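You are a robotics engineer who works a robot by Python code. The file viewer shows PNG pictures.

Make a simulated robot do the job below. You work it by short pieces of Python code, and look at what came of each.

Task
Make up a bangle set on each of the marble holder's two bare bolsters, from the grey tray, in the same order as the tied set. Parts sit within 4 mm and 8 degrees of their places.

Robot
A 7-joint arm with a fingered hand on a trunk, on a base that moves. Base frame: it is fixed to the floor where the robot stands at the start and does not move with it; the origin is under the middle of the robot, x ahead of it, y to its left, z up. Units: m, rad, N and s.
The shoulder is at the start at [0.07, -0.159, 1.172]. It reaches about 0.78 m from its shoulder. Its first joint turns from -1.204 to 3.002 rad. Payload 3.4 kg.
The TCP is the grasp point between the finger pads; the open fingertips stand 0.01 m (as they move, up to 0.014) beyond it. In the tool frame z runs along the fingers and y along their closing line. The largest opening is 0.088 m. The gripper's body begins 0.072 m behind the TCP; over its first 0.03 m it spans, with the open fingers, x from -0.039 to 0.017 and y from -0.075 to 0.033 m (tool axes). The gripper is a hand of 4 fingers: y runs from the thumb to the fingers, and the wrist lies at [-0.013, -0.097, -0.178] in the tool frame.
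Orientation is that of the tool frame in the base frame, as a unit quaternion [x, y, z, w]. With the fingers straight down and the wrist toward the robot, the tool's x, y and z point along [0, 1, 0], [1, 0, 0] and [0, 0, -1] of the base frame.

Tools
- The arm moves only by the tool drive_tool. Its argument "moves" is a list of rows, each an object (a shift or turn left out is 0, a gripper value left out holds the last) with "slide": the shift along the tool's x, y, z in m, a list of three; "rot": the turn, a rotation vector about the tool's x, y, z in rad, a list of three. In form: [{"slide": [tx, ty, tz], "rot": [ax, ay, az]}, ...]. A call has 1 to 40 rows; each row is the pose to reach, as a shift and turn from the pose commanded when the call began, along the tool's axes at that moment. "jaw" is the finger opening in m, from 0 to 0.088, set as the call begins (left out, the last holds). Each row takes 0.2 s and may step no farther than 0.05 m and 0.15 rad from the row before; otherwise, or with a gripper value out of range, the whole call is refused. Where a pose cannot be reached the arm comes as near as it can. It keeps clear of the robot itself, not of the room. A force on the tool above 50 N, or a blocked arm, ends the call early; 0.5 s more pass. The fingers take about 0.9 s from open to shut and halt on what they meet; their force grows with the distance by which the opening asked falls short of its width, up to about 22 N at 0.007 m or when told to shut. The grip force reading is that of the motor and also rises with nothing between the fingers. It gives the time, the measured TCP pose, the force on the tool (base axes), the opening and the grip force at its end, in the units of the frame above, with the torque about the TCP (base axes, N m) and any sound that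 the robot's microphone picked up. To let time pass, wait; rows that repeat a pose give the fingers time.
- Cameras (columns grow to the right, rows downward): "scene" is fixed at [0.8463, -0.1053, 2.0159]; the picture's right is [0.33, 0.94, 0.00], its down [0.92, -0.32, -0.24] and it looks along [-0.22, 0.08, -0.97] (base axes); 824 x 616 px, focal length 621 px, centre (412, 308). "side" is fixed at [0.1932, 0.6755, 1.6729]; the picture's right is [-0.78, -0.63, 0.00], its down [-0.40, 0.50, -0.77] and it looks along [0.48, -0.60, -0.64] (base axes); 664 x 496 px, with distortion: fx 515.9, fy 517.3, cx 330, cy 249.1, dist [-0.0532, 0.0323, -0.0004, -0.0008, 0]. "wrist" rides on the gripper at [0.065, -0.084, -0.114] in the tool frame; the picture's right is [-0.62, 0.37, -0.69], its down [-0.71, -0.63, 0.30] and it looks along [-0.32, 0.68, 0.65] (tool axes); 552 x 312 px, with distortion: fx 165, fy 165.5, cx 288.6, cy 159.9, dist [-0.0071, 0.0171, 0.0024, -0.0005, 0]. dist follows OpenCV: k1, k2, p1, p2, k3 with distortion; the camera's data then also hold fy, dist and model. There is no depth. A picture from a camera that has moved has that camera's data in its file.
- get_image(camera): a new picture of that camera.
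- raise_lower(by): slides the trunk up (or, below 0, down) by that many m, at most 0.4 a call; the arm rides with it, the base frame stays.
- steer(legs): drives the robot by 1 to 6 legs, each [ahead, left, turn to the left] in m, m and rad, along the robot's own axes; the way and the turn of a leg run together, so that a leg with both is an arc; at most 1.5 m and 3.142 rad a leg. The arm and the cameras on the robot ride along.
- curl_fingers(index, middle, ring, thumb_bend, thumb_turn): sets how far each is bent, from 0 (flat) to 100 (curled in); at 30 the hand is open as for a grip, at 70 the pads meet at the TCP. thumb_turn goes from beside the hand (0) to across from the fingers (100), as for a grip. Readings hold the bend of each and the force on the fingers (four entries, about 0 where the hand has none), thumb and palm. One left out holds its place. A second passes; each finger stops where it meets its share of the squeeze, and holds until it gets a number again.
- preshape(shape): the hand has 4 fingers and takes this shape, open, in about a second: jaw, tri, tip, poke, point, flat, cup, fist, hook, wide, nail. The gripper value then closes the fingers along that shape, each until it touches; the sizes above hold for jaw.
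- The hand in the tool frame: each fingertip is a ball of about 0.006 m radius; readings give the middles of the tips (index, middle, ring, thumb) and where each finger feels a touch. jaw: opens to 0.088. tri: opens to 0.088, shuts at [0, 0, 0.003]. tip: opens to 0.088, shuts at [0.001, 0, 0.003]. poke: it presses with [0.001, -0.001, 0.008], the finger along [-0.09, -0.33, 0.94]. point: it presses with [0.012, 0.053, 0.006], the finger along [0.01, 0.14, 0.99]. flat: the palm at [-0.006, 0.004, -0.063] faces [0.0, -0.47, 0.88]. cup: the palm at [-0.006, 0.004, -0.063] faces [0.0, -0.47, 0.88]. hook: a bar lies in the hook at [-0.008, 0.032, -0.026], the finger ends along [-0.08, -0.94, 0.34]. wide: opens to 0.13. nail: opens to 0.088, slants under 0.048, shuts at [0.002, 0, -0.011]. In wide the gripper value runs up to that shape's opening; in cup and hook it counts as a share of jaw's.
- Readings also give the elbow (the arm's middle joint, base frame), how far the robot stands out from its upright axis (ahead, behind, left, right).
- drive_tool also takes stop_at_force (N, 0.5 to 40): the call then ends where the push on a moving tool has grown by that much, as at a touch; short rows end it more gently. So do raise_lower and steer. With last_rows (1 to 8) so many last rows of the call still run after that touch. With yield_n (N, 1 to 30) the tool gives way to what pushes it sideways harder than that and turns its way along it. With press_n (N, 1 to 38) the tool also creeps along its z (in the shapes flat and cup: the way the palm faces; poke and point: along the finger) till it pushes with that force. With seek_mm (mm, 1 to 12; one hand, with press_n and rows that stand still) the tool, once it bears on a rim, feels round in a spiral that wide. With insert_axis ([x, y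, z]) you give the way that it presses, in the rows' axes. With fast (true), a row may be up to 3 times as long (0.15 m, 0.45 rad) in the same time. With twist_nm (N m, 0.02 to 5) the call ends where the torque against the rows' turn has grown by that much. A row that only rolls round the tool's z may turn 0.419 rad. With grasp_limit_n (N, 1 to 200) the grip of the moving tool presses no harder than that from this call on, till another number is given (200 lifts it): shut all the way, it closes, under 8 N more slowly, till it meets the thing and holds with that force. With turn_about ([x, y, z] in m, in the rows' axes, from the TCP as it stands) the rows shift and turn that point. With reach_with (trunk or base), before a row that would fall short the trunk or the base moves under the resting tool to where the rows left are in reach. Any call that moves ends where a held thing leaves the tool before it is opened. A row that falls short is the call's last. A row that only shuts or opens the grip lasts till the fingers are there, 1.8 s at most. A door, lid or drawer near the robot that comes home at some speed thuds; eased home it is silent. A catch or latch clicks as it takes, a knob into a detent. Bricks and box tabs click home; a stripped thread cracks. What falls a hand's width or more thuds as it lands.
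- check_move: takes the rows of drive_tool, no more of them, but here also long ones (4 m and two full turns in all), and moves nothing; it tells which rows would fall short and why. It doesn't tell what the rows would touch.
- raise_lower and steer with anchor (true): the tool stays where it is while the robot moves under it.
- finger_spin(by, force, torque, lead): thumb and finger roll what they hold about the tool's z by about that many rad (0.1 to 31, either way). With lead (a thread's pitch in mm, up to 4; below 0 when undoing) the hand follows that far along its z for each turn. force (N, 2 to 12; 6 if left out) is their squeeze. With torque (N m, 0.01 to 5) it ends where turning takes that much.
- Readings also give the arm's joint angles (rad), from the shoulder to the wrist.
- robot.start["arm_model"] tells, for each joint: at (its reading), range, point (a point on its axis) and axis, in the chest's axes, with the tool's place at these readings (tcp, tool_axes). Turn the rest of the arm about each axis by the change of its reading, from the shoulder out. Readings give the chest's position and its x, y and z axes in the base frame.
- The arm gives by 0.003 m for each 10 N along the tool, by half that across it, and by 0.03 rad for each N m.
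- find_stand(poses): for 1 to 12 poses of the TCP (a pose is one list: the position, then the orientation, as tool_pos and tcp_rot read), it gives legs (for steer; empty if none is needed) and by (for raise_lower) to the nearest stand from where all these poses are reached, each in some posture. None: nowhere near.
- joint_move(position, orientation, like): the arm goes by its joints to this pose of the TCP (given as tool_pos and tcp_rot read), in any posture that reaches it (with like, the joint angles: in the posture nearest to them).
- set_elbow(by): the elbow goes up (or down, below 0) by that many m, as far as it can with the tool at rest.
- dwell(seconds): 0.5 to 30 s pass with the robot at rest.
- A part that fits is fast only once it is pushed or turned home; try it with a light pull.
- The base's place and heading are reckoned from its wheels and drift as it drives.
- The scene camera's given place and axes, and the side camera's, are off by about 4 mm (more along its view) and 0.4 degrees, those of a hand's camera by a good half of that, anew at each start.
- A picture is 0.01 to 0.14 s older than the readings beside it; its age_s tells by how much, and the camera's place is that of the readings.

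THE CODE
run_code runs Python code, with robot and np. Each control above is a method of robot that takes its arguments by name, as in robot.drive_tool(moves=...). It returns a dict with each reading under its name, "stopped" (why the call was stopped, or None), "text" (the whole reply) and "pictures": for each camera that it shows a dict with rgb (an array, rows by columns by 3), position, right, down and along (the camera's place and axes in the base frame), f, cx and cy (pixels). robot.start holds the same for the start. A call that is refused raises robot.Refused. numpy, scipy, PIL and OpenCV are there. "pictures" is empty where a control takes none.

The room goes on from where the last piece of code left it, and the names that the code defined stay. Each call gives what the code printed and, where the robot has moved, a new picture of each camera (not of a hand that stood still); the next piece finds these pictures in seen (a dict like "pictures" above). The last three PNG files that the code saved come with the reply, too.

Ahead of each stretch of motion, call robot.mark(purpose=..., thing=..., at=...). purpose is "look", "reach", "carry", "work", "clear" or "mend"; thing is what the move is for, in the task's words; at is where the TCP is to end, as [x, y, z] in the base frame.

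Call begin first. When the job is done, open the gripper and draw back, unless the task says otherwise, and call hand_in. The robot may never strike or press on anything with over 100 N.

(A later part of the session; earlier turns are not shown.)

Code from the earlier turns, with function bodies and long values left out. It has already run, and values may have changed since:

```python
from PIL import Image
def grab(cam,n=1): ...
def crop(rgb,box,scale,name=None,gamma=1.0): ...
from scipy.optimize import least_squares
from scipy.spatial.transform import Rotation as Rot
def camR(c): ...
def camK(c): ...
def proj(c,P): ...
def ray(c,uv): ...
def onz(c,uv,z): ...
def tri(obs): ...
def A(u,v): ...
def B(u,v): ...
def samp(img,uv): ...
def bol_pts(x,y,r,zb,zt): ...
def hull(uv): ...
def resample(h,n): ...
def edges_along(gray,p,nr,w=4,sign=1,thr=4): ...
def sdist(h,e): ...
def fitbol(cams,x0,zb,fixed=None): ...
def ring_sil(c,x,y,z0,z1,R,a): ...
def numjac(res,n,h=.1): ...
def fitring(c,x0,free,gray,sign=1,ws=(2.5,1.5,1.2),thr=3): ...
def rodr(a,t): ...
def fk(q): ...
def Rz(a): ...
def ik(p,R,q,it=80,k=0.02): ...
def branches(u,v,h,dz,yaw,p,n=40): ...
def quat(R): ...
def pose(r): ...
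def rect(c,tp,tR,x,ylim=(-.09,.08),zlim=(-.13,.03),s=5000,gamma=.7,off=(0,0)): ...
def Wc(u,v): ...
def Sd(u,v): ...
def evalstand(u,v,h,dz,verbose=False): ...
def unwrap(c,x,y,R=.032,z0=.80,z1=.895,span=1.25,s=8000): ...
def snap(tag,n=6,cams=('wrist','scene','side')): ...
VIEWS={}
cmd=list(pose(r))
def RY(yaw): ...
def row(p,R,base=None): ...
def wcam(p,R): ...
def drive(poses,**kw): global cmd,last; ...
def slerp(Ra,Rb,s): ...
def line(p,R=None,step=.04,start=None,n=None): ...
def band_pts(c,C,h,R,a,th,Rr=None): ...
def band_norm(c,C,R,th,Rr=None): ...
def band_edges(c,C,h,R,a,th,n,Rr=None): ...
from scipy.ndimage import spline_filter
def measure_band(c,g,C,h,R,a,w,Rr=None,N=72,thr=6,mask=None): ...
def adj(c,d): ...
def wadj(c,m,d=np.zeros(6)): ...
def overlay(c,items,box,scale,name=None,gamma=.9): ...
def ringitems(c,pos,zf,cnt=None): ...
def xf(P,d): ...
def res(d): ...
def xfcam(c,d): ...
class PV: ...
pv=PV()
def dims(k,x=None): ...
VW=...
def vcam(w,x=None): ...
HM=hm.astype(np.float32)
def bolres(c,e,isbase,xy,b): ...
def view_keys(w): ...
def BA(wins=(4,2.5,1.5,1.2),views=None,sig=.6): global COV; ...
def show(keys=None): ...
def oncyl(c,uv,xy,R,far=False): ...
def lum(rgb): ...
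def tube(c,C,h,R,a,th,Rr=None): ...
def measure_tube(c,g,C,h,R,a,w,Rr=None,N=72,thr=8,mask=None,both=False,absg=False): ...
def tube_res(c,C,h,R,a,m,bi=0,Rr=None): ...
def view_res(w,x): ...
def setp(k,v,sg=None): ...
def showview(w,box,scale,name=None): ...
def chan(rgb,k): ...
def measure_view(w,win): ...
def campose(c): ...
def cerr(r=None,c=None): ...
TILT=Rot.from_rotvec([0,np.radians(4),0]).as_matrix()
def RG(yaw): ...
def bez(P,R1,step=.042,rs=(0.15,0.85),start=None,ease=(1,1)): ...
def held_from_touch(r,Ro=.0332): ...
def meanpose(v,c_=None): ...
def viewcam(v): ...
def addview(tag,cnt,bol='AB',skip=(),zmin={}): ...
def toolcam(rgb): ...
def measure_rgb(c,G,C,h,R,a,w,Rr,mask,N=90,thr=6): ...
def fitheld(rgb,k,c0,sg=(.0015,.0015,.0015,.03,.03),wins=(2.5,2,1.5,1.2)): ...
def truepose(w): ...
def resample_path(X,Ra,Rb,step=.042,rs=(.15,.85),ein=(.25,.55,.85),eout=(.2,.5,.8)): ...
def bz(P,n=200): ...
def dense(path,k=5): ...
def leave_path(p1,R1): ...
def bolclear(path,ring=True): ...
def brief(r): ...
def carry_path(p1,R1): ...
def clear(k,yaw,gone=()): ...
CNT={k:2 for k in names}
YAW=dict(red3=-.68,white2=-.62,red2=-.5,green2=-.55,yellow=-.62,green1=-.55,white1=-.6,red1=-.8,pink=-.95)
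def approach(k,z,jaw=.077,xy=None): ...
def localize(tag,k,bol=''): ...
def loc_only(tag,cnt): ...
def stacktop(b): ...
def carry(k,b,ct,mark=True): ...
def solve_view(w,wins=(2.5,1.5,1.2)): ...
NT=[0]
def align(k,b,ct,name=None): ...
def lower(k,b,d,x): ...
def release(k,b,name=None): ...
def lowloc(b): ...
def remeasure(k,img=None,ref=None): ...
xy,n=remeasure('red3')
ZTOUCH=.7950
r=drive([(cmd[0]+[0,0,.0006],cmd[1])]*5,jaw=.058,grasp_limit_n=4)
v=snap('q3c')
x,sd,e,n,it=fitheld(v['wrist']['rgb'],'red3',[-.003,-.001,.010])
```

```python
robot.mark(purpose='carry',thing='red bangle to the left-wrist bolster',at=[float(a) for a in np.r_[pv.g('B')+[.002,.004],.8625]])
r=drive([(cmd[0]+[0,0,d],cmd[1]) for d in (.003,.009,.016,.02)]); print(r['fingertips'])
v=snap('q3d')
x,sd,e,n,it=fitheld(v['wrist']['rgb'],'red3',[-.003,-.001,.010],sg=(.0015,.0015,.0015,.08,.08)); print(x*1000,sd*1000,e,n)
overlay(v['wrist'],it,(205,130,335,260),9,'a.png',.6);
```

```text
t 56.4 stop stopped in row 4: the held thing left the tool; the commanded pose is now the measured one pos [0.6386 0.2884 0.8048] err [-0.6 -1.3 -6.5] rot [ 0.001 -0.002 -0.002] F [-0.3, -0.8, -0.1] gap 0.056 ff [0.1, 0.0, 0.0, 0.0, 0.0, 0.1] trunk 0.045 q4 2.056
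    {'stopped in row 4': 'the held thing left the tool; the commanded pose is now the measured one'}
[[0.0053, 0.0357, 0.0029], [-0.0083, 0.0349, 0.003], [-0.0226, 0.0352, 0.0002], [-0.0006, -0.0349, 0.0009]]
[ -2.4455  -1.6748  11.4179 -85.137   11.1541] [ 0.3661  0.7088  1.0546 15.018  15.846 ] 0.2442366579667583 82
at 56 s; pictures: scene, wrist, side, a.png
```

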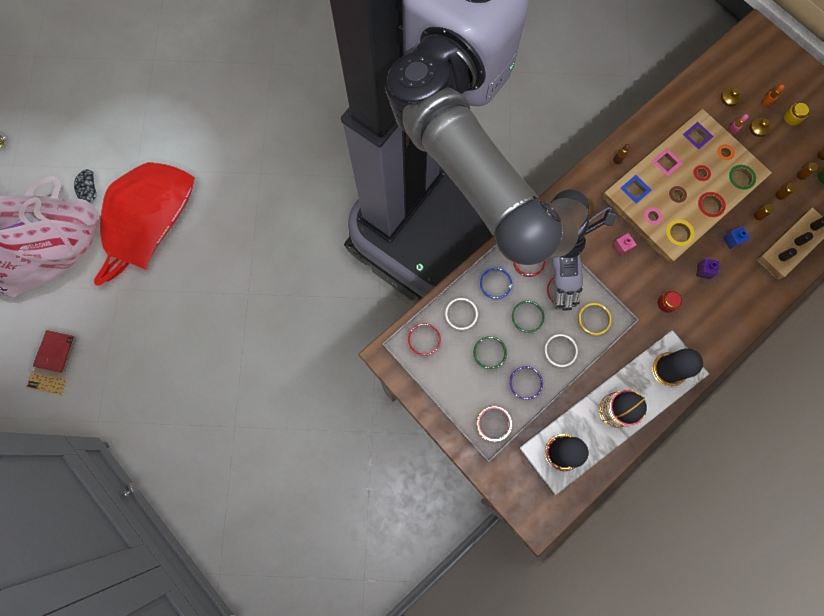

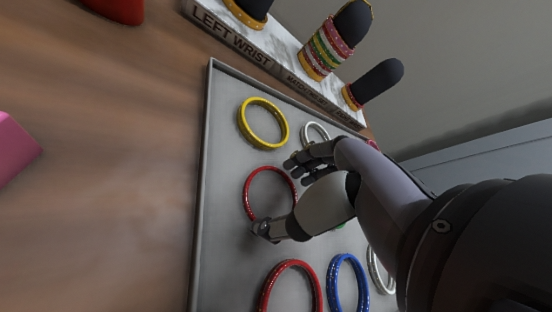

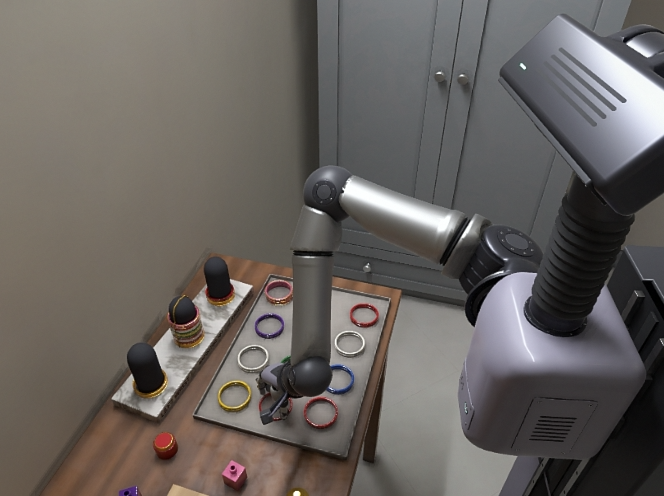

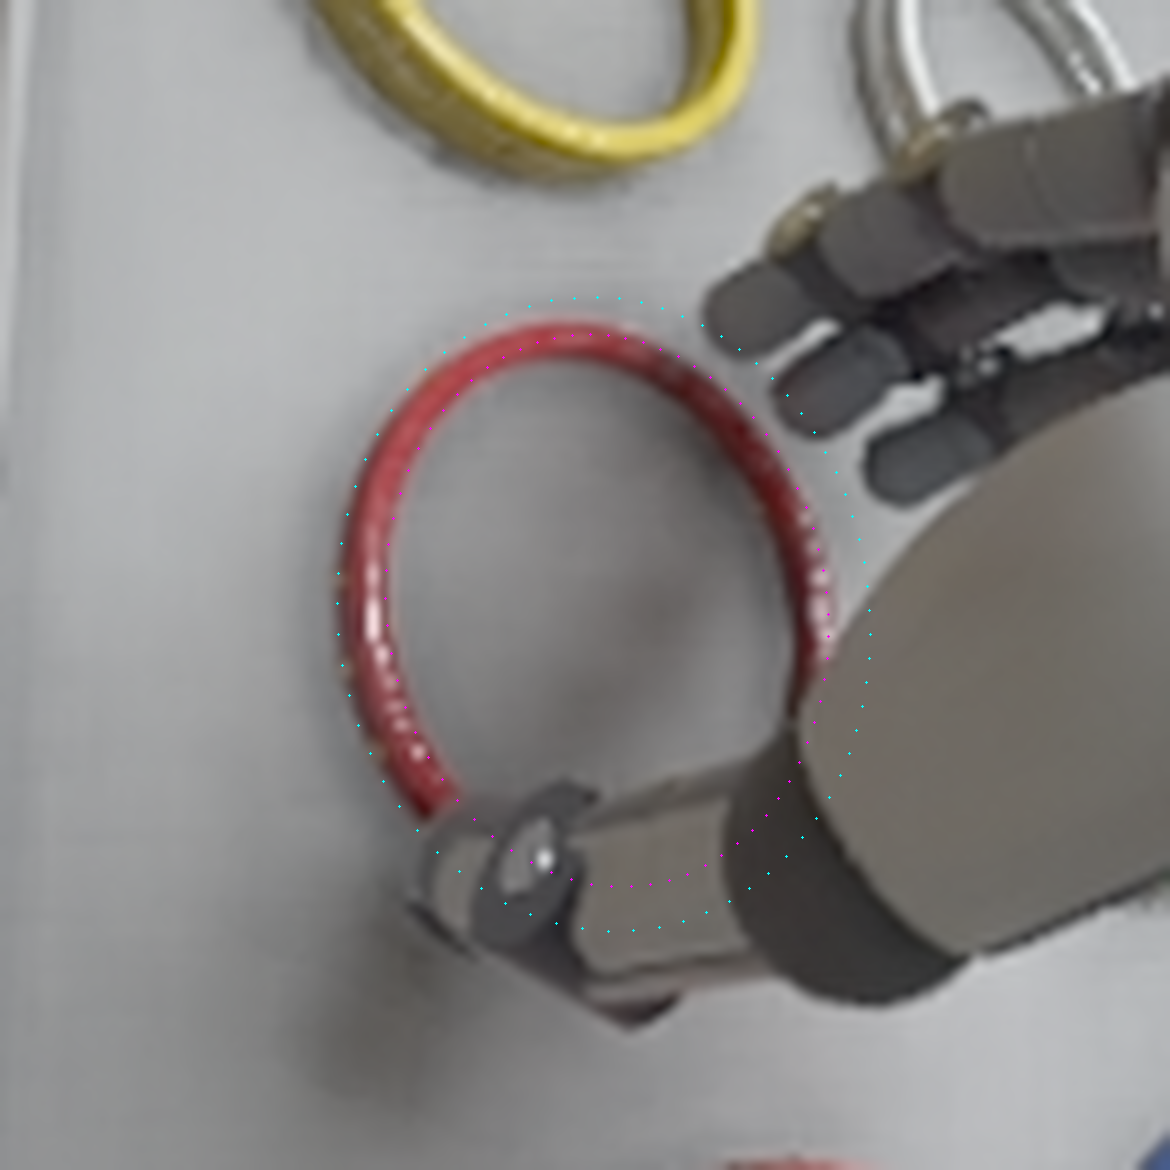

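```python
v=snap('m1'); p0,R0_=meanpose(v); cmd=[p0,R0_]; OFF=np.zeros(3)
p,R,C=localize('m1','red3'); VW.pop(); cmd=[p,R]
# where the bangle lies now, from the wrist picture
def ringxy(k,tag,p,R):
    h=dims(k)[0]; C=np.r_[pv.g(k),pv.g('zf')[0]+(CNT[k]-.5)*h]; c=wadj(wcam(p,R),pv.g('mount')); rgb=VIEWS[tag]['wrist']['rgb']
    G=[spline_filter(rgb[...,i].astype(float),3) for i in range(3)]; g=spline_filter(chan(rgb,k).astype(float),3); h,Rr,a=dims(k); x=C[:2].copy()
    for win in (3,2,1.5):
        m=measure_tube(c,g,np.r_[x,C[2]],h,Rr,a,win,N=90,mask=HM,thr=5)
        o=least_squares(lambda d:tube_res(c,np.r_[x+d*1e-3,C[2]],h,Rr,a,m,.14),[0,0],loss='cauchy',f_scale=.4); x=x+o.x*1e-3
    print('ring',k,x,'shift',np.round((x-pv.g(k))*1000,1),len(o.fun),np.median(np.abs(o.fun)).round(2)); return x
xy=ringxy('red3','m1',p,R)
TILT_HI=TILT.copy(); TILT_LO=Rot.from_rotvec(np.radians([-.8,.3,0])).as_matrix(); TILT=TILT_LO
R=RG(YAW['red3']); p=np.r_[xy,0]-R@np.array([-.0035,-.001,.010]); p[2]=.7965
robot.mark(purpose='mend',thing='lower red bangle',at=[float(p[0]),float(p[1]),0.794])
a=np.r_[p[:2],cmd[0][2]]
r=drive([((a+cmd[0])/2,slerp(cmd[1],R,.5)),(a,R),((a+p)/2,R),(p,R)],jaw=.076)
pp,RR,C=localize('m2','red3'); VW.pop(); print(r['fingertips'],Rot.from_matrix(RY(YAW['red3']).T@RR).as_rotvec(degrees=True))
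```

```text
loc m1 n 225 res 0.13 tool [0.639  0.2881 0.8052] tool-cmd [ 0.  -0.5  0.9] ring in tool [-3.7 -1.4 21.2] sd [0.2 0.2 0.2]
ring red3 [0.6399 0.2835] shift [ 2.9 -2.8] 45 0.12
t 57.6 stop None pos [0.6413 0.2865 0.7962] err [-0.4 -0.1 -0.3] rot [-0.  0.  0.] F [0.2, 0.5, 0.4] gap 0.0755 ff [0.0, 0.0, 0.0, 0.0, 0.0, 0.0] trunk 0.045 q4 2.002
loc m2 n 226 res 0.15 tool [0.6411 0.2864 0.7971] tool-cmd [-0.6 -0.2  0.6] ring in tool [-1.2 -4.1 13.3] sd [0.2 0.2 0.2]
[[0.0047, 0.0436, 0.003], [-0.0086, 0.0429, 0.0026], [-0.0229, 0.0435, -0.0005], [0.0008, -0.0448, 0.0031]] [-0.7172  0.3128  0.084 ]
at 58 s; pictures: scene, wrist, side
```

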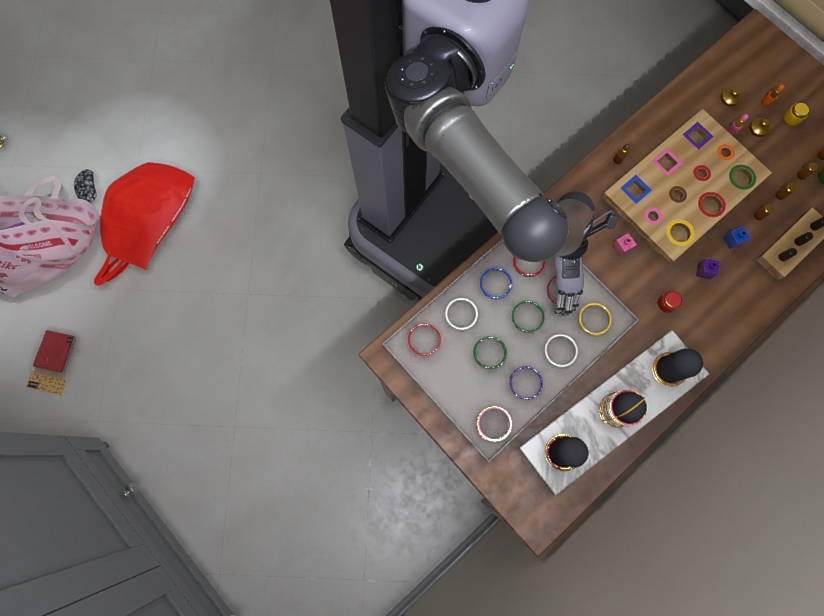

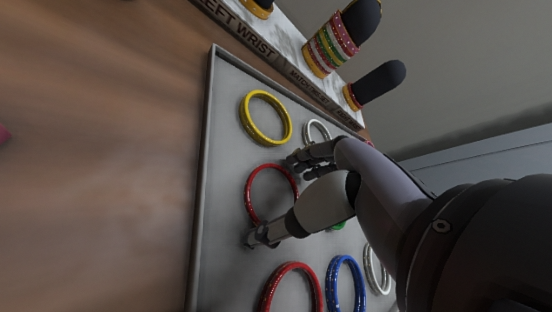

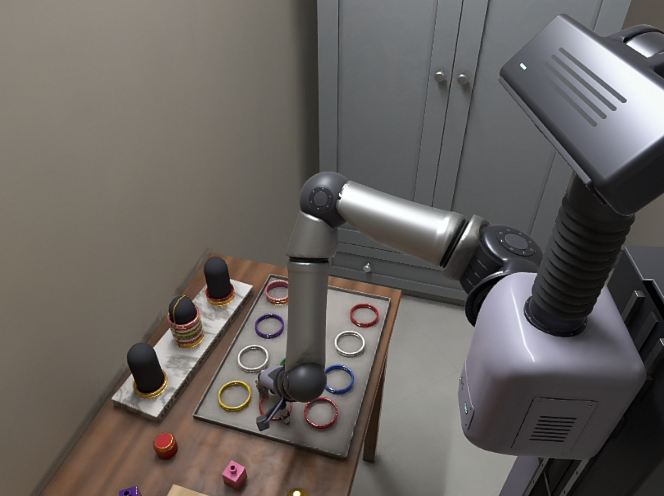

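```python
def moveto(k,xy):
    # the pile has moved: keep old views out of later fits for it
    for w in VW:
        w['cnt'].pop(k,None)
        if 'm' in w: w['m']=[m for m in w['m'] if m[0]!=k]
    setp(k,xy,.001)
moveto('red3',xy); OFF=np.array([-.0005,-.0002,.0006])
ringxy('red3','m2',pp,RR)
p=cmd[0].copy(); p[2]=.7930
r=drive([((cmd[0]+2*p)/3,cmd[1]),(p,cmd[1])])
pp,RR,C=localize('m3','red3'); VW.pop()
```

```text
ring red3 [0.64   0.2835] shift [ 0. -0.] 44 0.12
t 58.3 stop None pos [0.6417 0.2869 0.7931] err [-0.   0.3  0.1] rot [ 0.002  0.    -0.002] F [-0.2, -0.8, -0.4] gap 0.0755 ff [0.0, 0.0, 0.0, 0.0, 0.3, 0.1] trunk 0.045 q4 1.991
    {'touch': [None, None, None, [-0.0001, -0.0446, 0.0087]]}
loc m3 n 228 res 0.12 tool [0.642  0.2863 0.7936] tool-cmd [ 0.2 -0.3  0.6] ring in tool [-3.3 -1.3  9.7] sd [0.2 0.2 0.2]
at 58 s; pictures: scene, wrist, side
```

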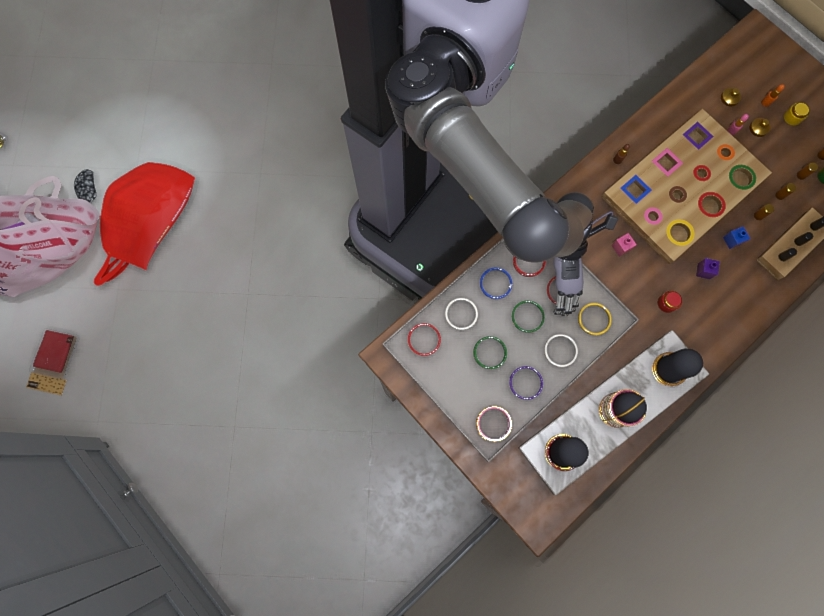

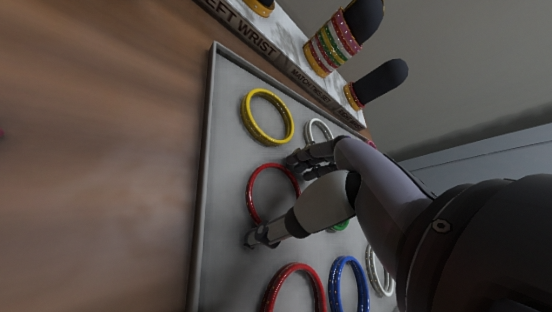

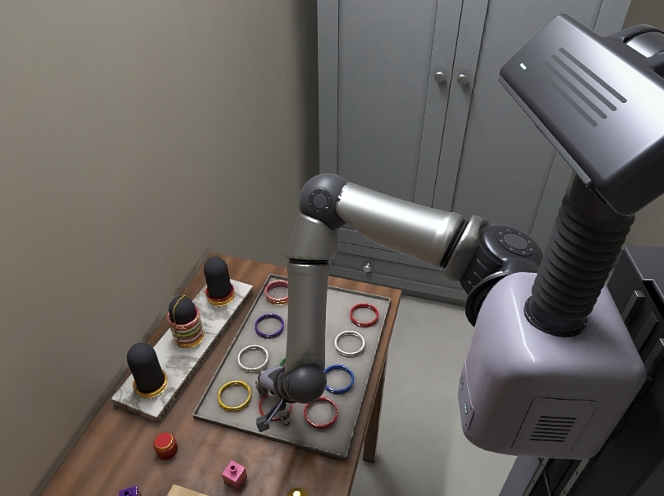

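```python
r=drive([(cmd[0]-[0,0,.0005],cmd[1])]*5,jaw=.058,grasp_limit_n=3); print(r['fingertips'],r['finger_force'])
v=snap('m4')
x,sd,e,n,it=fitheld(v['wrist']['rgb'],'red3',[-.003,-.001,.009]); print(x*1000,sd*1000,e,n)
overlay(v['wrist'],it,(205,130,335,260),9,'a.png',.6);
```

```text
t 59.6 stop None pos [0.6419 0.2869 0.7932] err [0.2 0.3 0.7] rot [ 0.002  0.    -0.002] F [0.33, 0.03, 2.39] gap 0.0633 ff [1.1, 2.1, 0.1, 0.0, 3.2, 0.0] trunk 0.045 q4 1.99
    {'touch': [[0.0025, 0.0308, 0.0039], [-0.0087, 0.0354, 0.0084], None, [0.0011, -0.0376, 0.0049]]}
[[0.0056, 0.0363, 0.004], [-0.0088, 0.0369, 0.0019], [-0.0226, 0.0308, 0.0001], [0.0002, -0.039, 0.0027]] 2.6
[-3.3069 -2.0089  9.4605 -4.2627  4.6195] [ 0.334   0.7087  0.9934 10.6293 10.7298] 0.18218154686445587 101
at 60 s; pictures: scene, wrist, side, a.png
```

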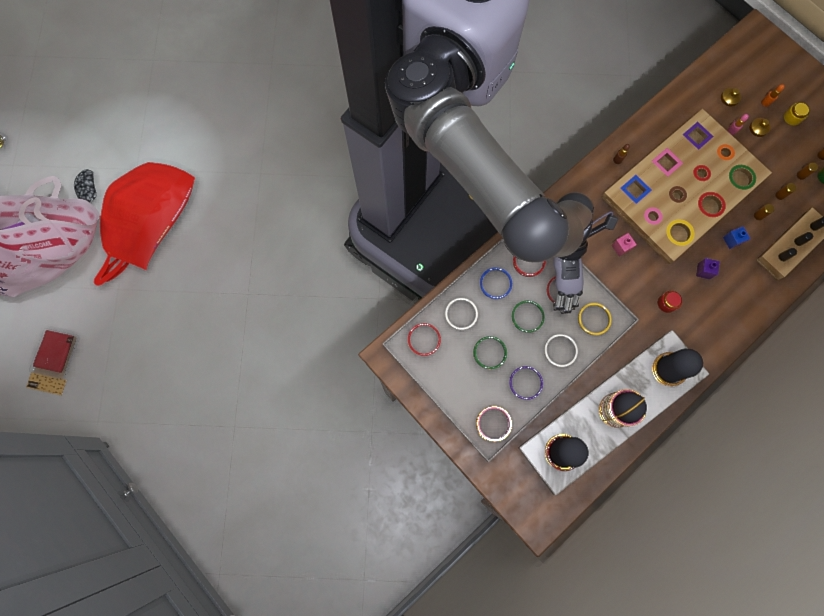

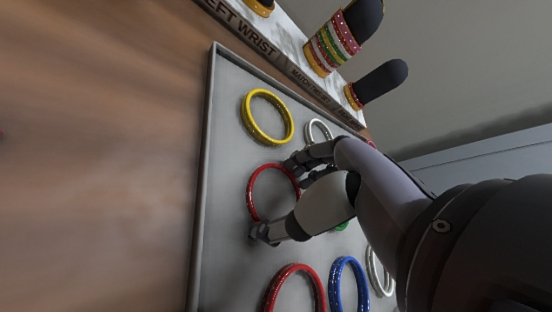

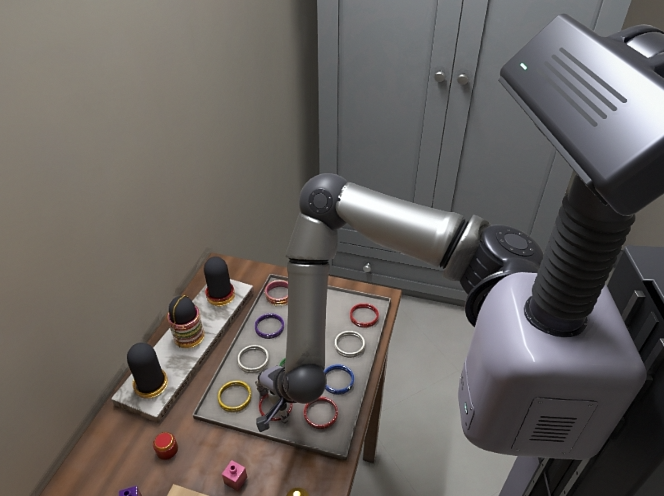

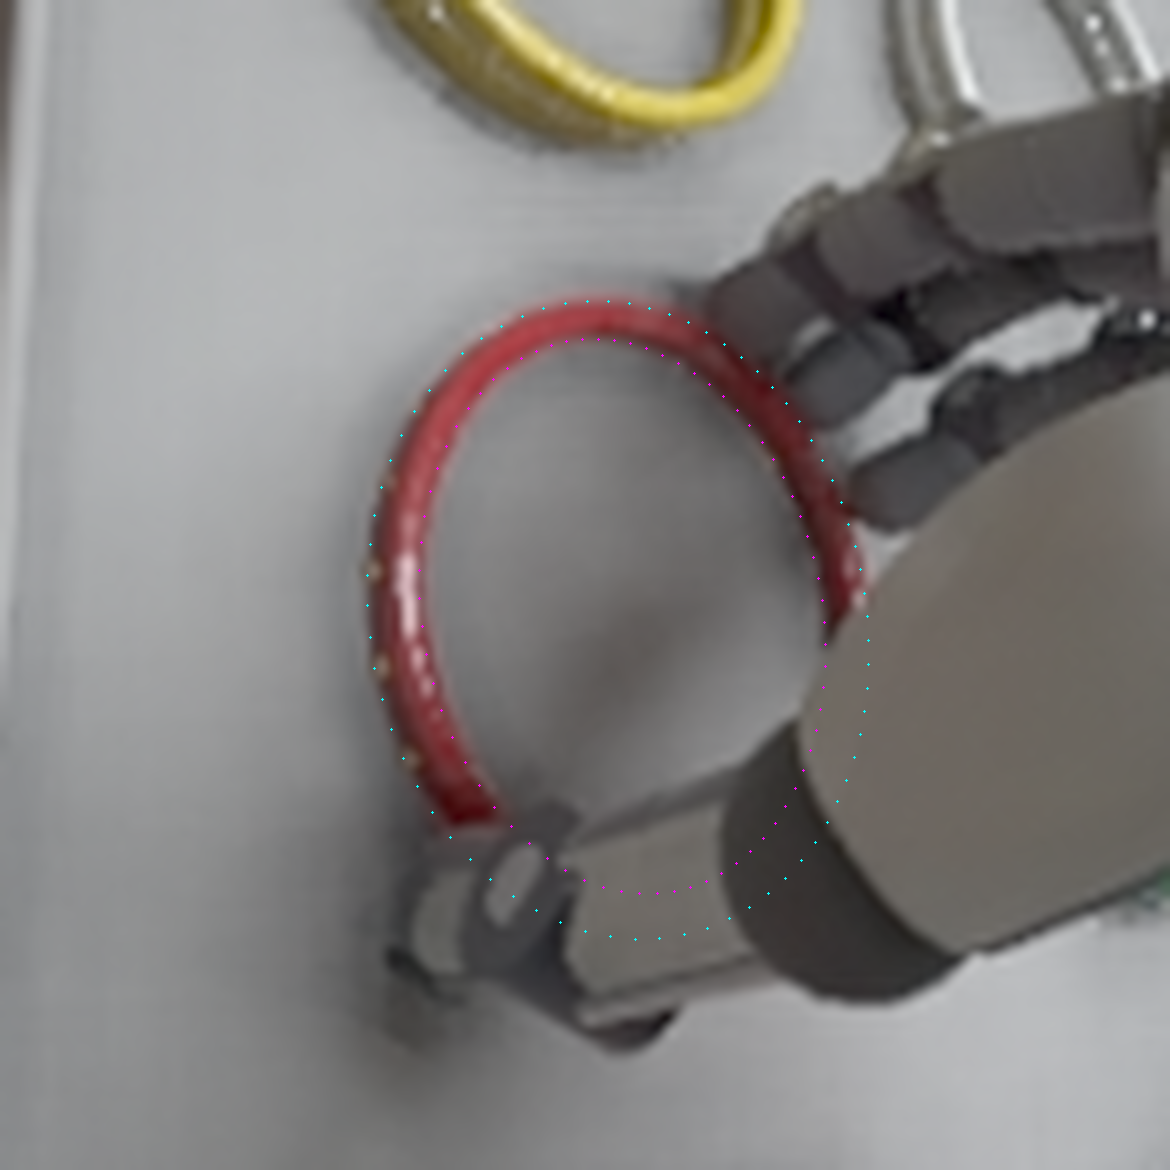

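```python
robot.mark(purpose='carry',thing='red bangle to the left-wrist bolster',at=[float(a) for a in np.r_[pv.g('B')+[.002,.004],.8625]])
r=drive([(cmd[0]+[0,0,d],cmd[1]) for d in (.001,.002,.005,.010,.015)]); print(r['fingertips'],r['finger_force'])
v=snap('m5')
x,sd,e,n,it=fitheld(v['wrist']['rgb'],'red3',[-.003,-.001,.009],sg=(.0015,.0015,.0015,.08,.08)); print(x*1000,sd*1000,e,n)
overlay(v['wrist'],it,(205,130,335,260),9,'a.png',.6);
```

```text
t 61.3 stop None pos [0.6405 0.2861 0.8073] err [-1.2 -0.5 -0.2] rot [ 0.002  0.    -0.002] F [-0.1, -0.4, 0.4] gap 0.0634 ff [1.0, 1.2, 0.2, 0.1, 2.4, 0.0] trunk 0.045 q4 2.023
    {'touch': [[0.0032, 0.0319, 0.0039], [-0.008, 0.0323, 0.0044], None, [-0.001, -0.034, 0.0035]]}
[[0.0056, 0.0363, 0.004], [-0.0093, 0.0359, 0.0034], [-0.0226, 0.0308, 0.0001], [0.0002, -0.039, 0.0027]] 2.7
[-3.3084 -2.1338  9.2962  4.4362 20.8185] [ 0.3457  0.7241  1.0295 11.3535 11.0926] 0.14697356457070043 92
at 61 s; pictures: scene, wrist, side, a.png
```

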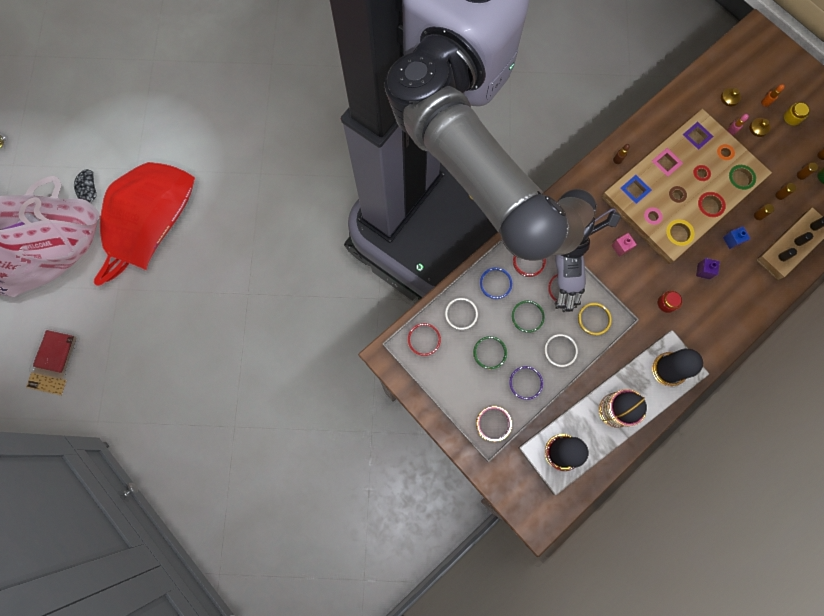

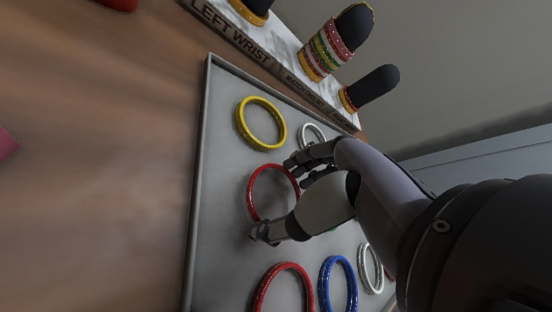

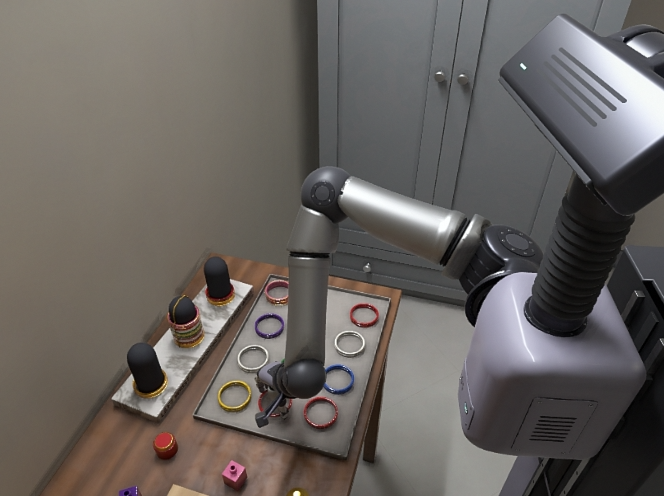

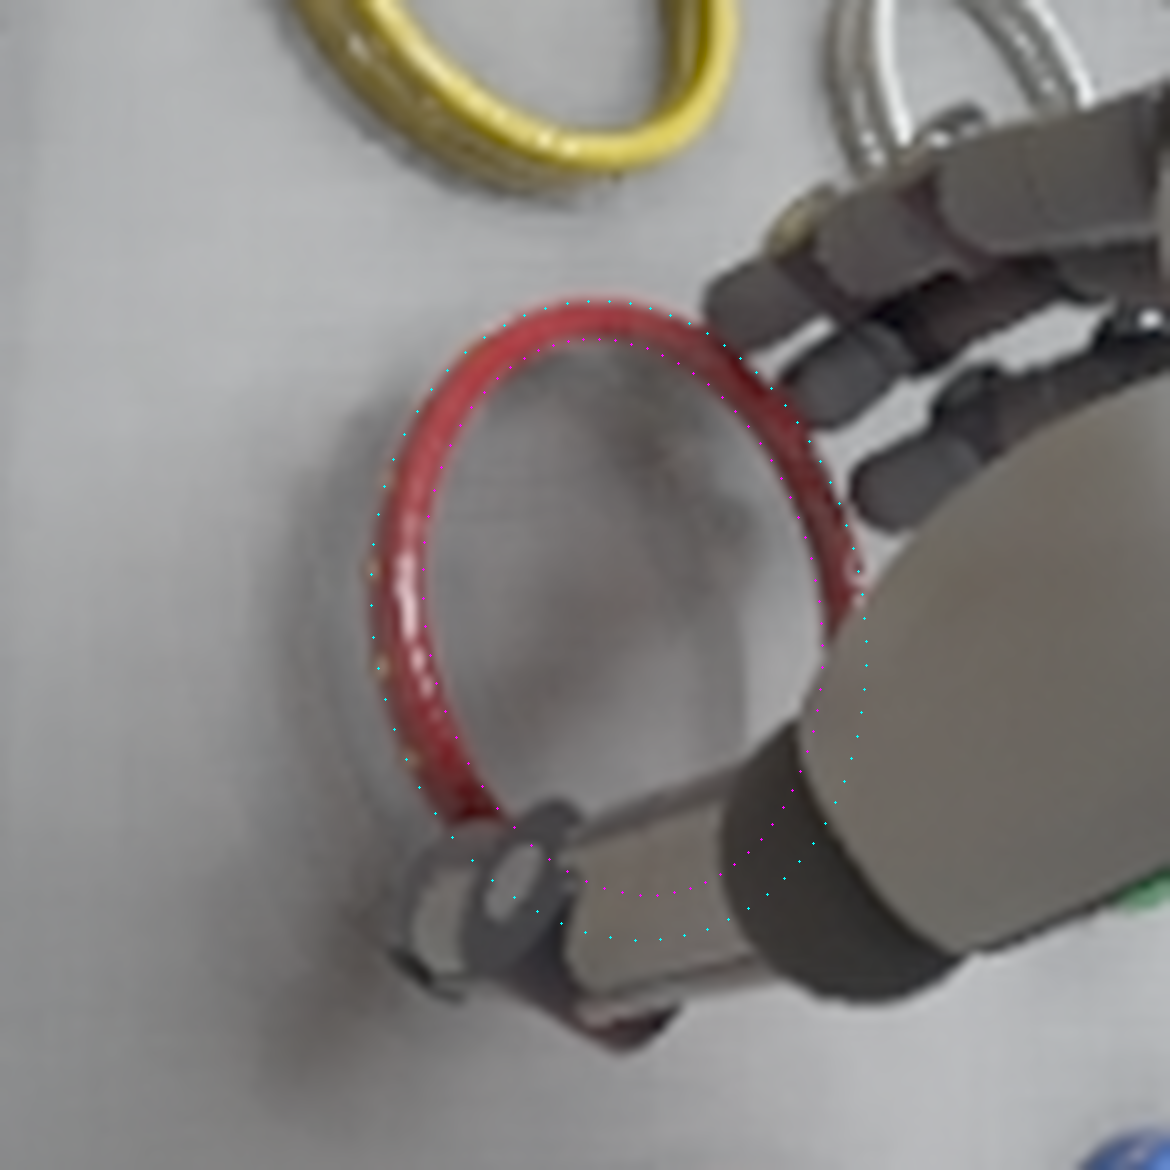

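```python
OFF=np.array([0,-.0003,.0003]); ct=x[:3].copy(); CT=ct.copy()
r=carry('red3','B',ct,mark=False); CNT['red3']=0
d,x,im=align('red3','B',ct,'a.png')
assert np.abs(d).max()<.003 and r['finger forces'][4]>1.2
r=lower('red3','B',d*.6,x)
assert r['stopped'] is None
release('red3','B','b.png');
```

```text
t 64.3 stop None pos [0.8626 0.4152 0.9377] err [-0.9  1.7  3.2] rot [-0.    -0.001  0.002] F [-1.1, -0.5, -0.2] gap 0.0635 ff [1.2, 1.1, 0.1, 0.0, 2.1, 0.0] trunk 0.045 q4 0.946
    {'touch': [[0.0042, 0.032, 0.0054], [-0.0072, 0.0319, 0.0039], None, [-0.0006, -0.0333, 0.0028]]}
align B bolster pts 35 0.23 held [-3.1 -2.8  9.1 -5.6 24.5] 0.21 93 tool-cmd [-0.9  1.9  0.7] need [ 1.6 -2.5]
t 66.5 stop None pos [0.8645 0.4134 0.8631] err [0.1 1.4 0.7] rot [-0.    -0.001  0.002] F [1.6, 0.8, -1.4] gap 0.0635 ff [1.0, 1.1, 0.0, 0.0, 2.0, 0.1] trunk 0.045 q4 0.81
    {'touch': [[0.004, 0.0323, 0.0044], [-0.0075, 0.0328, 0.0048], None, [-0.0011, -0.0343, 0.0033]]}
t 67.6 stop None pos [0.8635 0.4117 0.8641] err [-0.9 -0.3  1.7] rot [-0.001 -0.004  0.005] F [-0.12, -0.1, -0.05] gap 0.0768 ff [0.0, 0.1, 0.0, 0.0, 0.1, 0.1] trunk 0.045 q4 0.819
at 68 s; pictures: scene, wrist, side, a.png, b.png
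```

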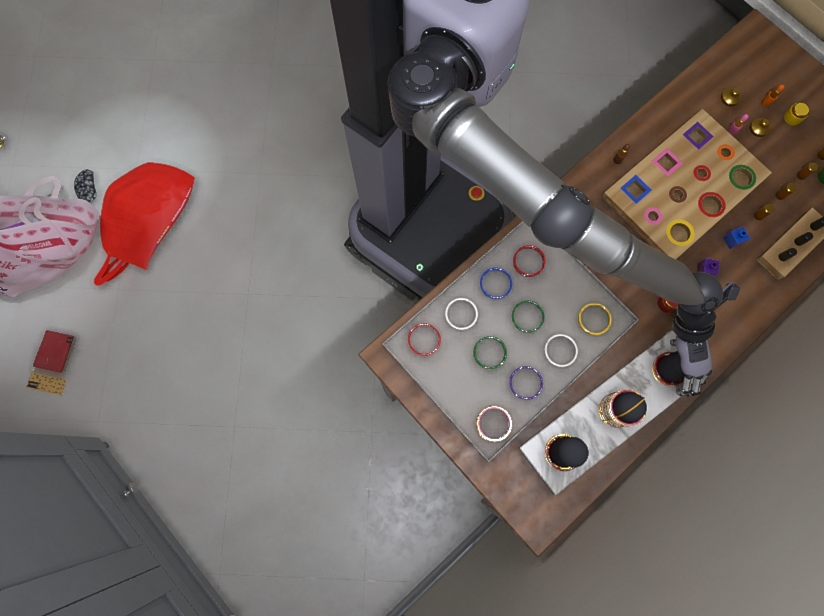

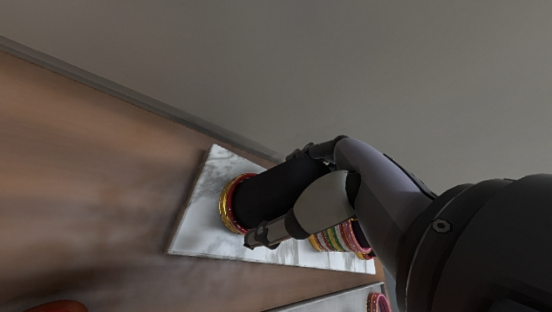

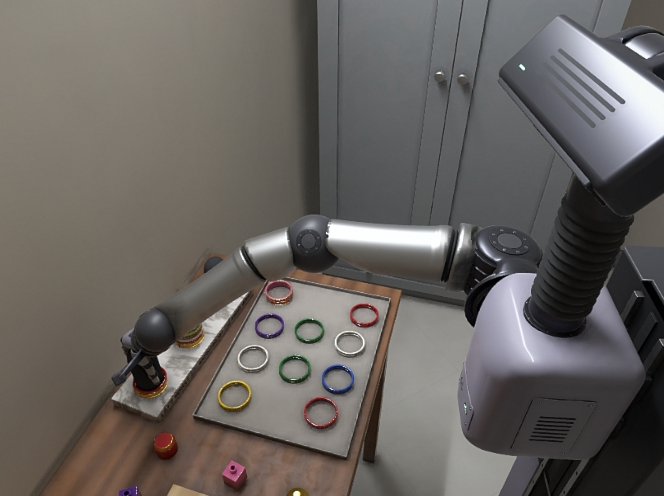

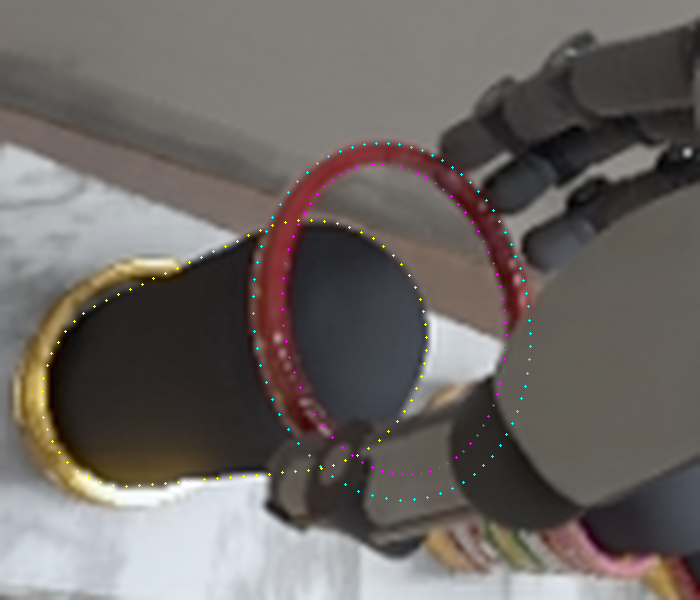

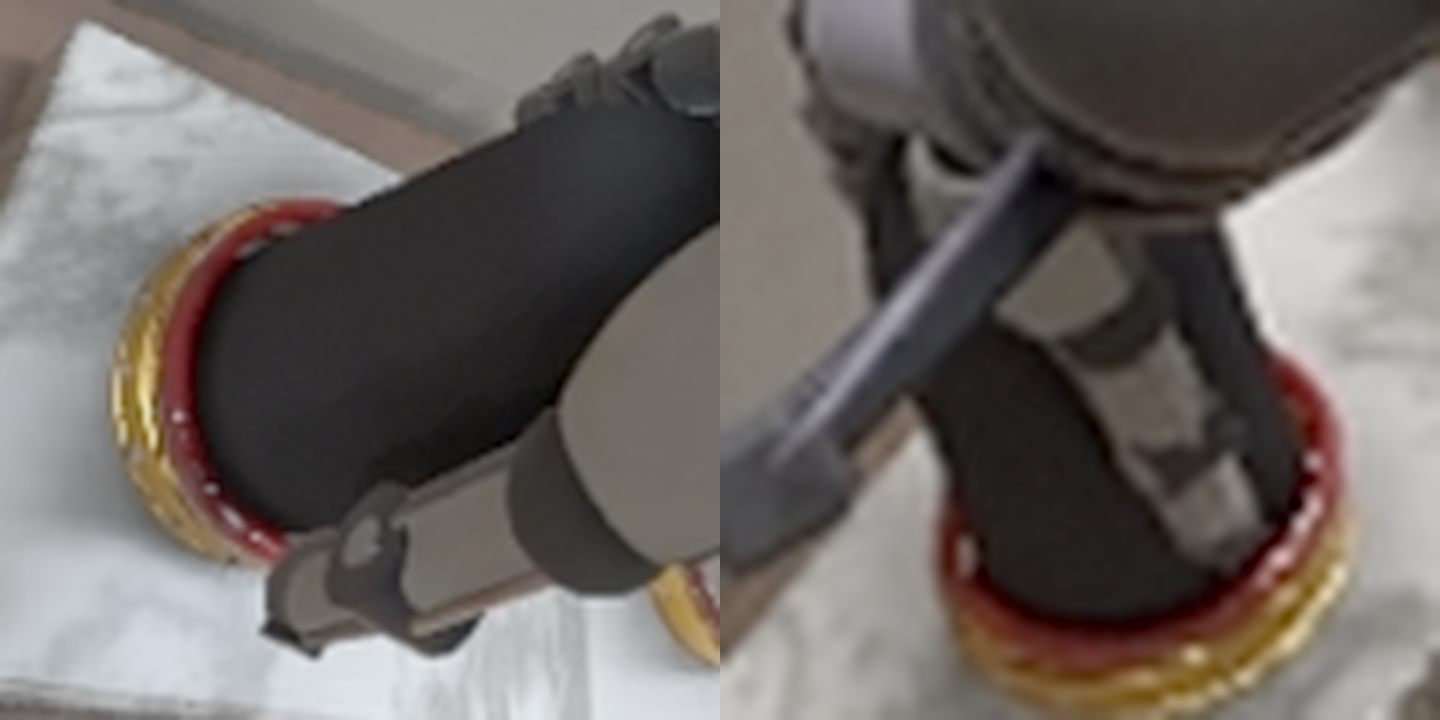

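```python
ZT=.7936          # TCP height at which the levelled tips meet the tray
def resync(r):
    global cmd,OFF
    v=snap('sync'); cmd=list(meanpose(v)); OFF=np.zeros(3)
def pick(k):
    global CT,OFF
    n_=CNT[k]; h=dims(k)[0]; TAG='P%s%d'%(k,n_)
    if h<.008: z=ZT+.004 if n_==2 else ZT-.0005
    else: z=ZT+(.0095 if n_==2 else .0005)
    CT=np.array([-.003,-.0013,z-(pv.g('zf')[0]+(n_-.5)*h)])
    r=approach(k,z+(.0015 if n_==1 else 0),jaw=JAW.get(k,.076)); assert r['stopped'] is None
    p,R,C=localize(TAG,k); w=VW[-1]
    if k!='pink': C[:2]=ringxy(k,TAG,p,R)
    want=C-R@CT; want[2]=z; d=want-p; print('   correction',np.round(d*1000,1)); assert np.abs(d).max()<.0035
    d[:2]*=.8
    if n_==2 and np.abs(d[:2]).max()<.0008 and abs(d[2])<.0006: r=drive([tuple(cmd)],jaw=.058,grasp_limit_n=3)
    else: r=drive([(cmd[0]+d,cmd[1])]*5,jaw=.058,grasp_limit_n=3)
    v=snap('G'+TAG,cams=('wrist',))
    x,sd,e,n,it=fitheld(v['wrist']['rgb'],k,CT); print('   held',np.round(x*1000,1),round(e,2),n,'tips',r['fingertips'])
    im=overlay(v['wrist'],it,(215,135,335,255),5,None,.6)
    return r,x,im
JAW={}
def carry_path(p1,R1):
    p0=cmd[0]; d=np.r_[p1[:2]-p0[:2],0]; L=np.linalg.norm(d); d/=L
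    pre=[(p0+[0,0,z],cmd[1]) for z in ((.001,.003,.008) if SLOW[0] else (.004,))]; p0=pre[-1][0]; a=p0+[0,0,.012]
    X=np.vstack([bz([p0,a],10),bz([a,np.r_[p0[:2],.95],p1-d*.07+[0,0,.05],p1+[0,0,.03],p1])[1:]])
    return pre+resample_path(X,cmd[1],R1,step=.04,ein=(.3,.55,.8))
SLOW=[False]
def place(k,b,x):
    SLOW[0]=CNT[k]==1; ct=.5*(x[:3]+CT)
    r=carry(k,b,ct); assert r['stopped'] is None
    CNT[k]-=1
    d,x,im1=align(k,b,x[:3]); assert np.abs(d).max()<.0045 and r['finger forces'][4]>1.0 and np.abs(x[3:]).max()<.1
    if CNT[k]==1:
        xy,n=remeasure(k); assert n>60 or k=='pink'
        if np.linalg.norm(xy-pv.g(k))>.0012 and n>100: moveto(k,xy)
    r=lower(k,b,d*.7,x); assert r['stopped'] is None
    return im1,release(k,b)
def sheet(ims,name):
    H=max(i.shape[0] for i in ims); Image.fromarray(np.hstack([np.pad(i,((0,H-i.shape[0]),(0,0),(0,0))) for i in ims])).save(name)
OFF=np.array([-.0003,0,.0006])
r,x,im0=pick('white2'); sheet([im0],'a.png')
ff=r['finger forces']; assert ff[4]>1.5 and ff[0]+ff[1]>1.2
im1,im2=place('white2','A',x); sheet([im0,im1],'a.png'); sheet([im2],'b.png')
```

```text
t 71.0 stop None pos [0.7559 0.2325 0.7973] err [-0.4  0.3  0.3] rot [-0.004 -0.002  0.001] F [0.8, -1.0, 0.2] gap 0.0768 ff [0.0, 0.1, 0.1, 0.1, 0.0, 0.0] trunk 0.045 q4 1.791
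loc Pwhite22 n 202 res 0.14 tool [0.7561 0.2319 0.7977] tool-cmd [-0.2 -0.2  0.7] ring in tool [-2.8 -1.5  7.9] sd [0.2 0.1 0.1]
ring white2 [0.7542 0.2295] shift [-0. -0.] 41 0.14
   correction [-0.1  0.2 -0.1]
t 72.1 stop None pos [0.756  0.2325 0.7973] err [-0.3  0.3  0.3] rot [-0.004 -0.002  0.001] F [-0.01, 0.15, -0.24] gap 0.0616 ff [1.3, 1.3, 0.0, 0.0, 2.6, 0.0] trunk 0.045 q4 1.791
    {'touch': [[0.0044, 0.0326, 0.0033], [-0.0095, 0.0327, 0.0032], None, [0.0015, -0.0331, 0.0018]]}
   held [-2.6 -0.5  7.4 -2.2 19.6] 0.21 73 tips [[0.0047, 0.0369, 0.0032], [-0.0089, 0.0384, 0.0024], [-0.0234, 0.0314, 0.001], [0.0008, -0.038, 0.0017]]
t 74.9 stop None pos [0.937  0.1564 0.9348] err [-1.3  2.1  2.3] rot [-0.002 -0.003 -0.004] F [0.1, 0.7, 0.4] gap 0.0644 ff [1.2, 1.4, 0.1, 0.1, 2.9, 0.1] trunk 0.045 q4 1.232
    {'touch': [[0.0049, 0.0322, 0.0021], [-0.0084, 0.0324, 0.0029], None, [0.0004, -0.0322, 0.0036]]}
align A bolster pts 32 0.21 held [ -2.2  -1.6   7.  -11.8  45.7] 0.36 93 tool-cmd [-0.1  2.2  1.1] need [ 0.4 -2.8]
remeasure white2 [0.7544 0.2309] shift [0.2 1.3] 36 0.21
Traceback (most recent call last):
  File "code54", line 45, in <module>
    im1,im2=place('white2','A',x); sheet([im0,im1],'a.png'); sheet([im2],'b.png')
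            ~~~~~^^^^^^^^^^^^^^^^
  File "code54", line 36, in place
    xy,n=remeasure(k); assert n>60 or k=='pink'
                              ^^^^^^^^^^^^^^^^^
AssertionError
at 75 s; pictures: scene, wrist, side, a.png
```

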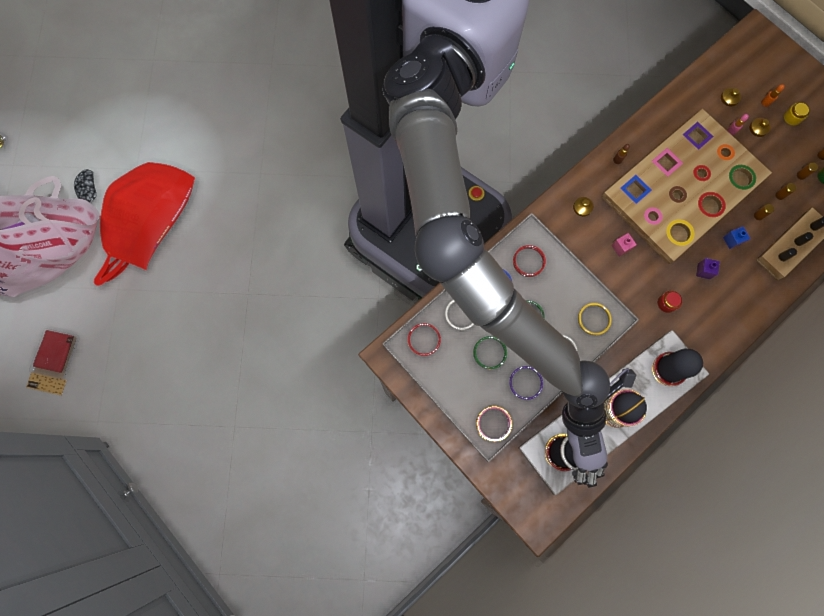

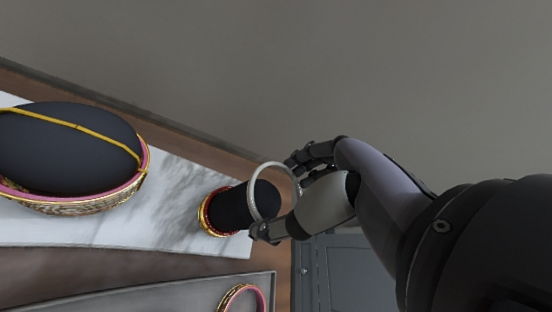

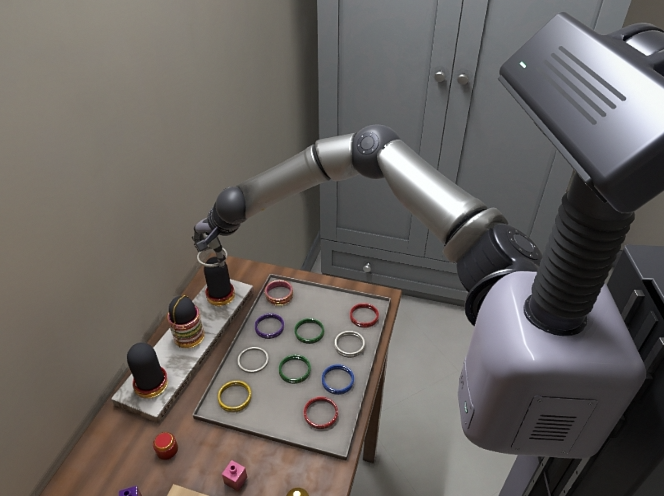

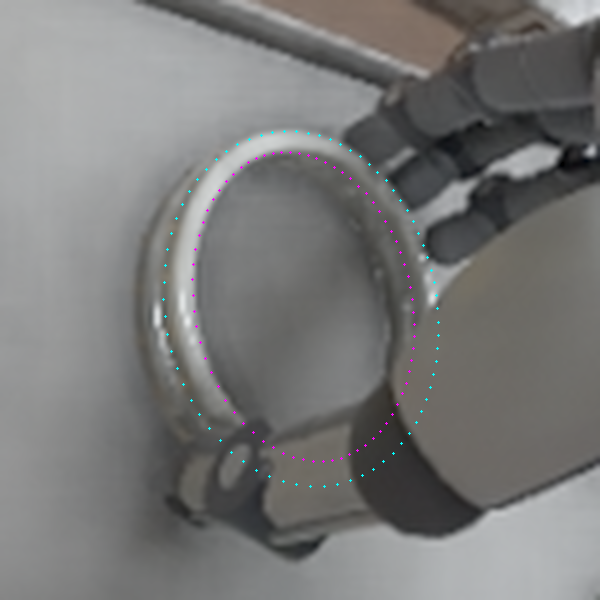

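```python
OFF_P=np.array([-.0002,-.0002,.0007]); OFF_B=np.array([-.0004,.0016,.0009]); OFF=OFF_B
d,x,im1=align('white2','A',[-.0026,-.001,.0075])
r=lower('white2','A',d*.75,x); assert r['stopped'] is None
im2=release('white2','A'); sheet([im2],'b.png'); sheet([im1],'a.png')
def remeasure(k):
    """where the pile's top bangle lies now, from whichever fixed camera sees more of it"""
    best=None
    for w,cam in ((VW[0],'scene'),(VW[1],'side')):
        c=dict(vcam(w)); rgb=grab(cam,2)['rgb']; g=spline_filter(chan(rgb,k).astype(float),3); h,R,a=dims(k)
        x=pv.g(k).copy(); z=pv.g('zf')[0]+(CNT[k]-.5)*h
        try:
            for win in (2,1.5,1.2):
                m=measure_tube(c,g,np.r_[x,z],h,R,a,win,N=80,both=cam=='scene')
                o=least_squares(lambda d:tube_res(c,np.r_[x+d*1e-3,z],h,R,a,m),[0,0],loss='cauchy',f_scale=.4); x=x+o.x*1e-3
            print('   remeasure',cam,k,'shift',np.round((x-pv.g(k))*1000,1),len(o.fun),np.median(np.abs(o.fun)).round(2))
            if cam=='scene' and len(o.fun)>110: return x,len(o.fun)
            if cam=='side': return x,-len(o.fun)
        except Exception as ex: print('   remeasure',cam,'failed')
    return pv.g(k),0
remeasure('white2')
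```

```text
align A bolster pts 32 0.2 held [ -2.2  -1.8   6.9 -12.2  44.1] 0.34 91 tool-cmd [-0.2  2.4  1.3] need [ 0.7 -3. ]
t 76.9 stop None pos [0.9386 0.153  0.8631] err [-0.2  0.9  1.3] rot [-0.003 -0.004  0.005] F [0.1, 0.2, -0.5] gap 0.0622 ff [1.5, 1.6, 0.1, 0.0, 3.1, 0.1] trunk 0.045 q4 1.129
    {'touch': [[0.0045, 0.0324, 0.0033], [-0.0091, 0.0328, 0.0037], None, [0.001, -0.0328, 0.0028]]}
t 78.2 stop None pos [0.9389 0.1532 0.8633] err [0.1 1.1 1.5] rot [-0.003 -0.004  0.005] F [0.26, 0.16, -0.15] gap 0.0764 ff [0.0, 0.1, 0.0, 0.1, 0.1, 0.0] trunk 0.045 q4 1.127
   remeasure scene white2 shift [0.2 1.5] 86 0.18
   remeasure side white2 shift [0.7 0.1] 82 0.1
at 78 s; pictures: scene, wrist, side, b.png, a.png
```

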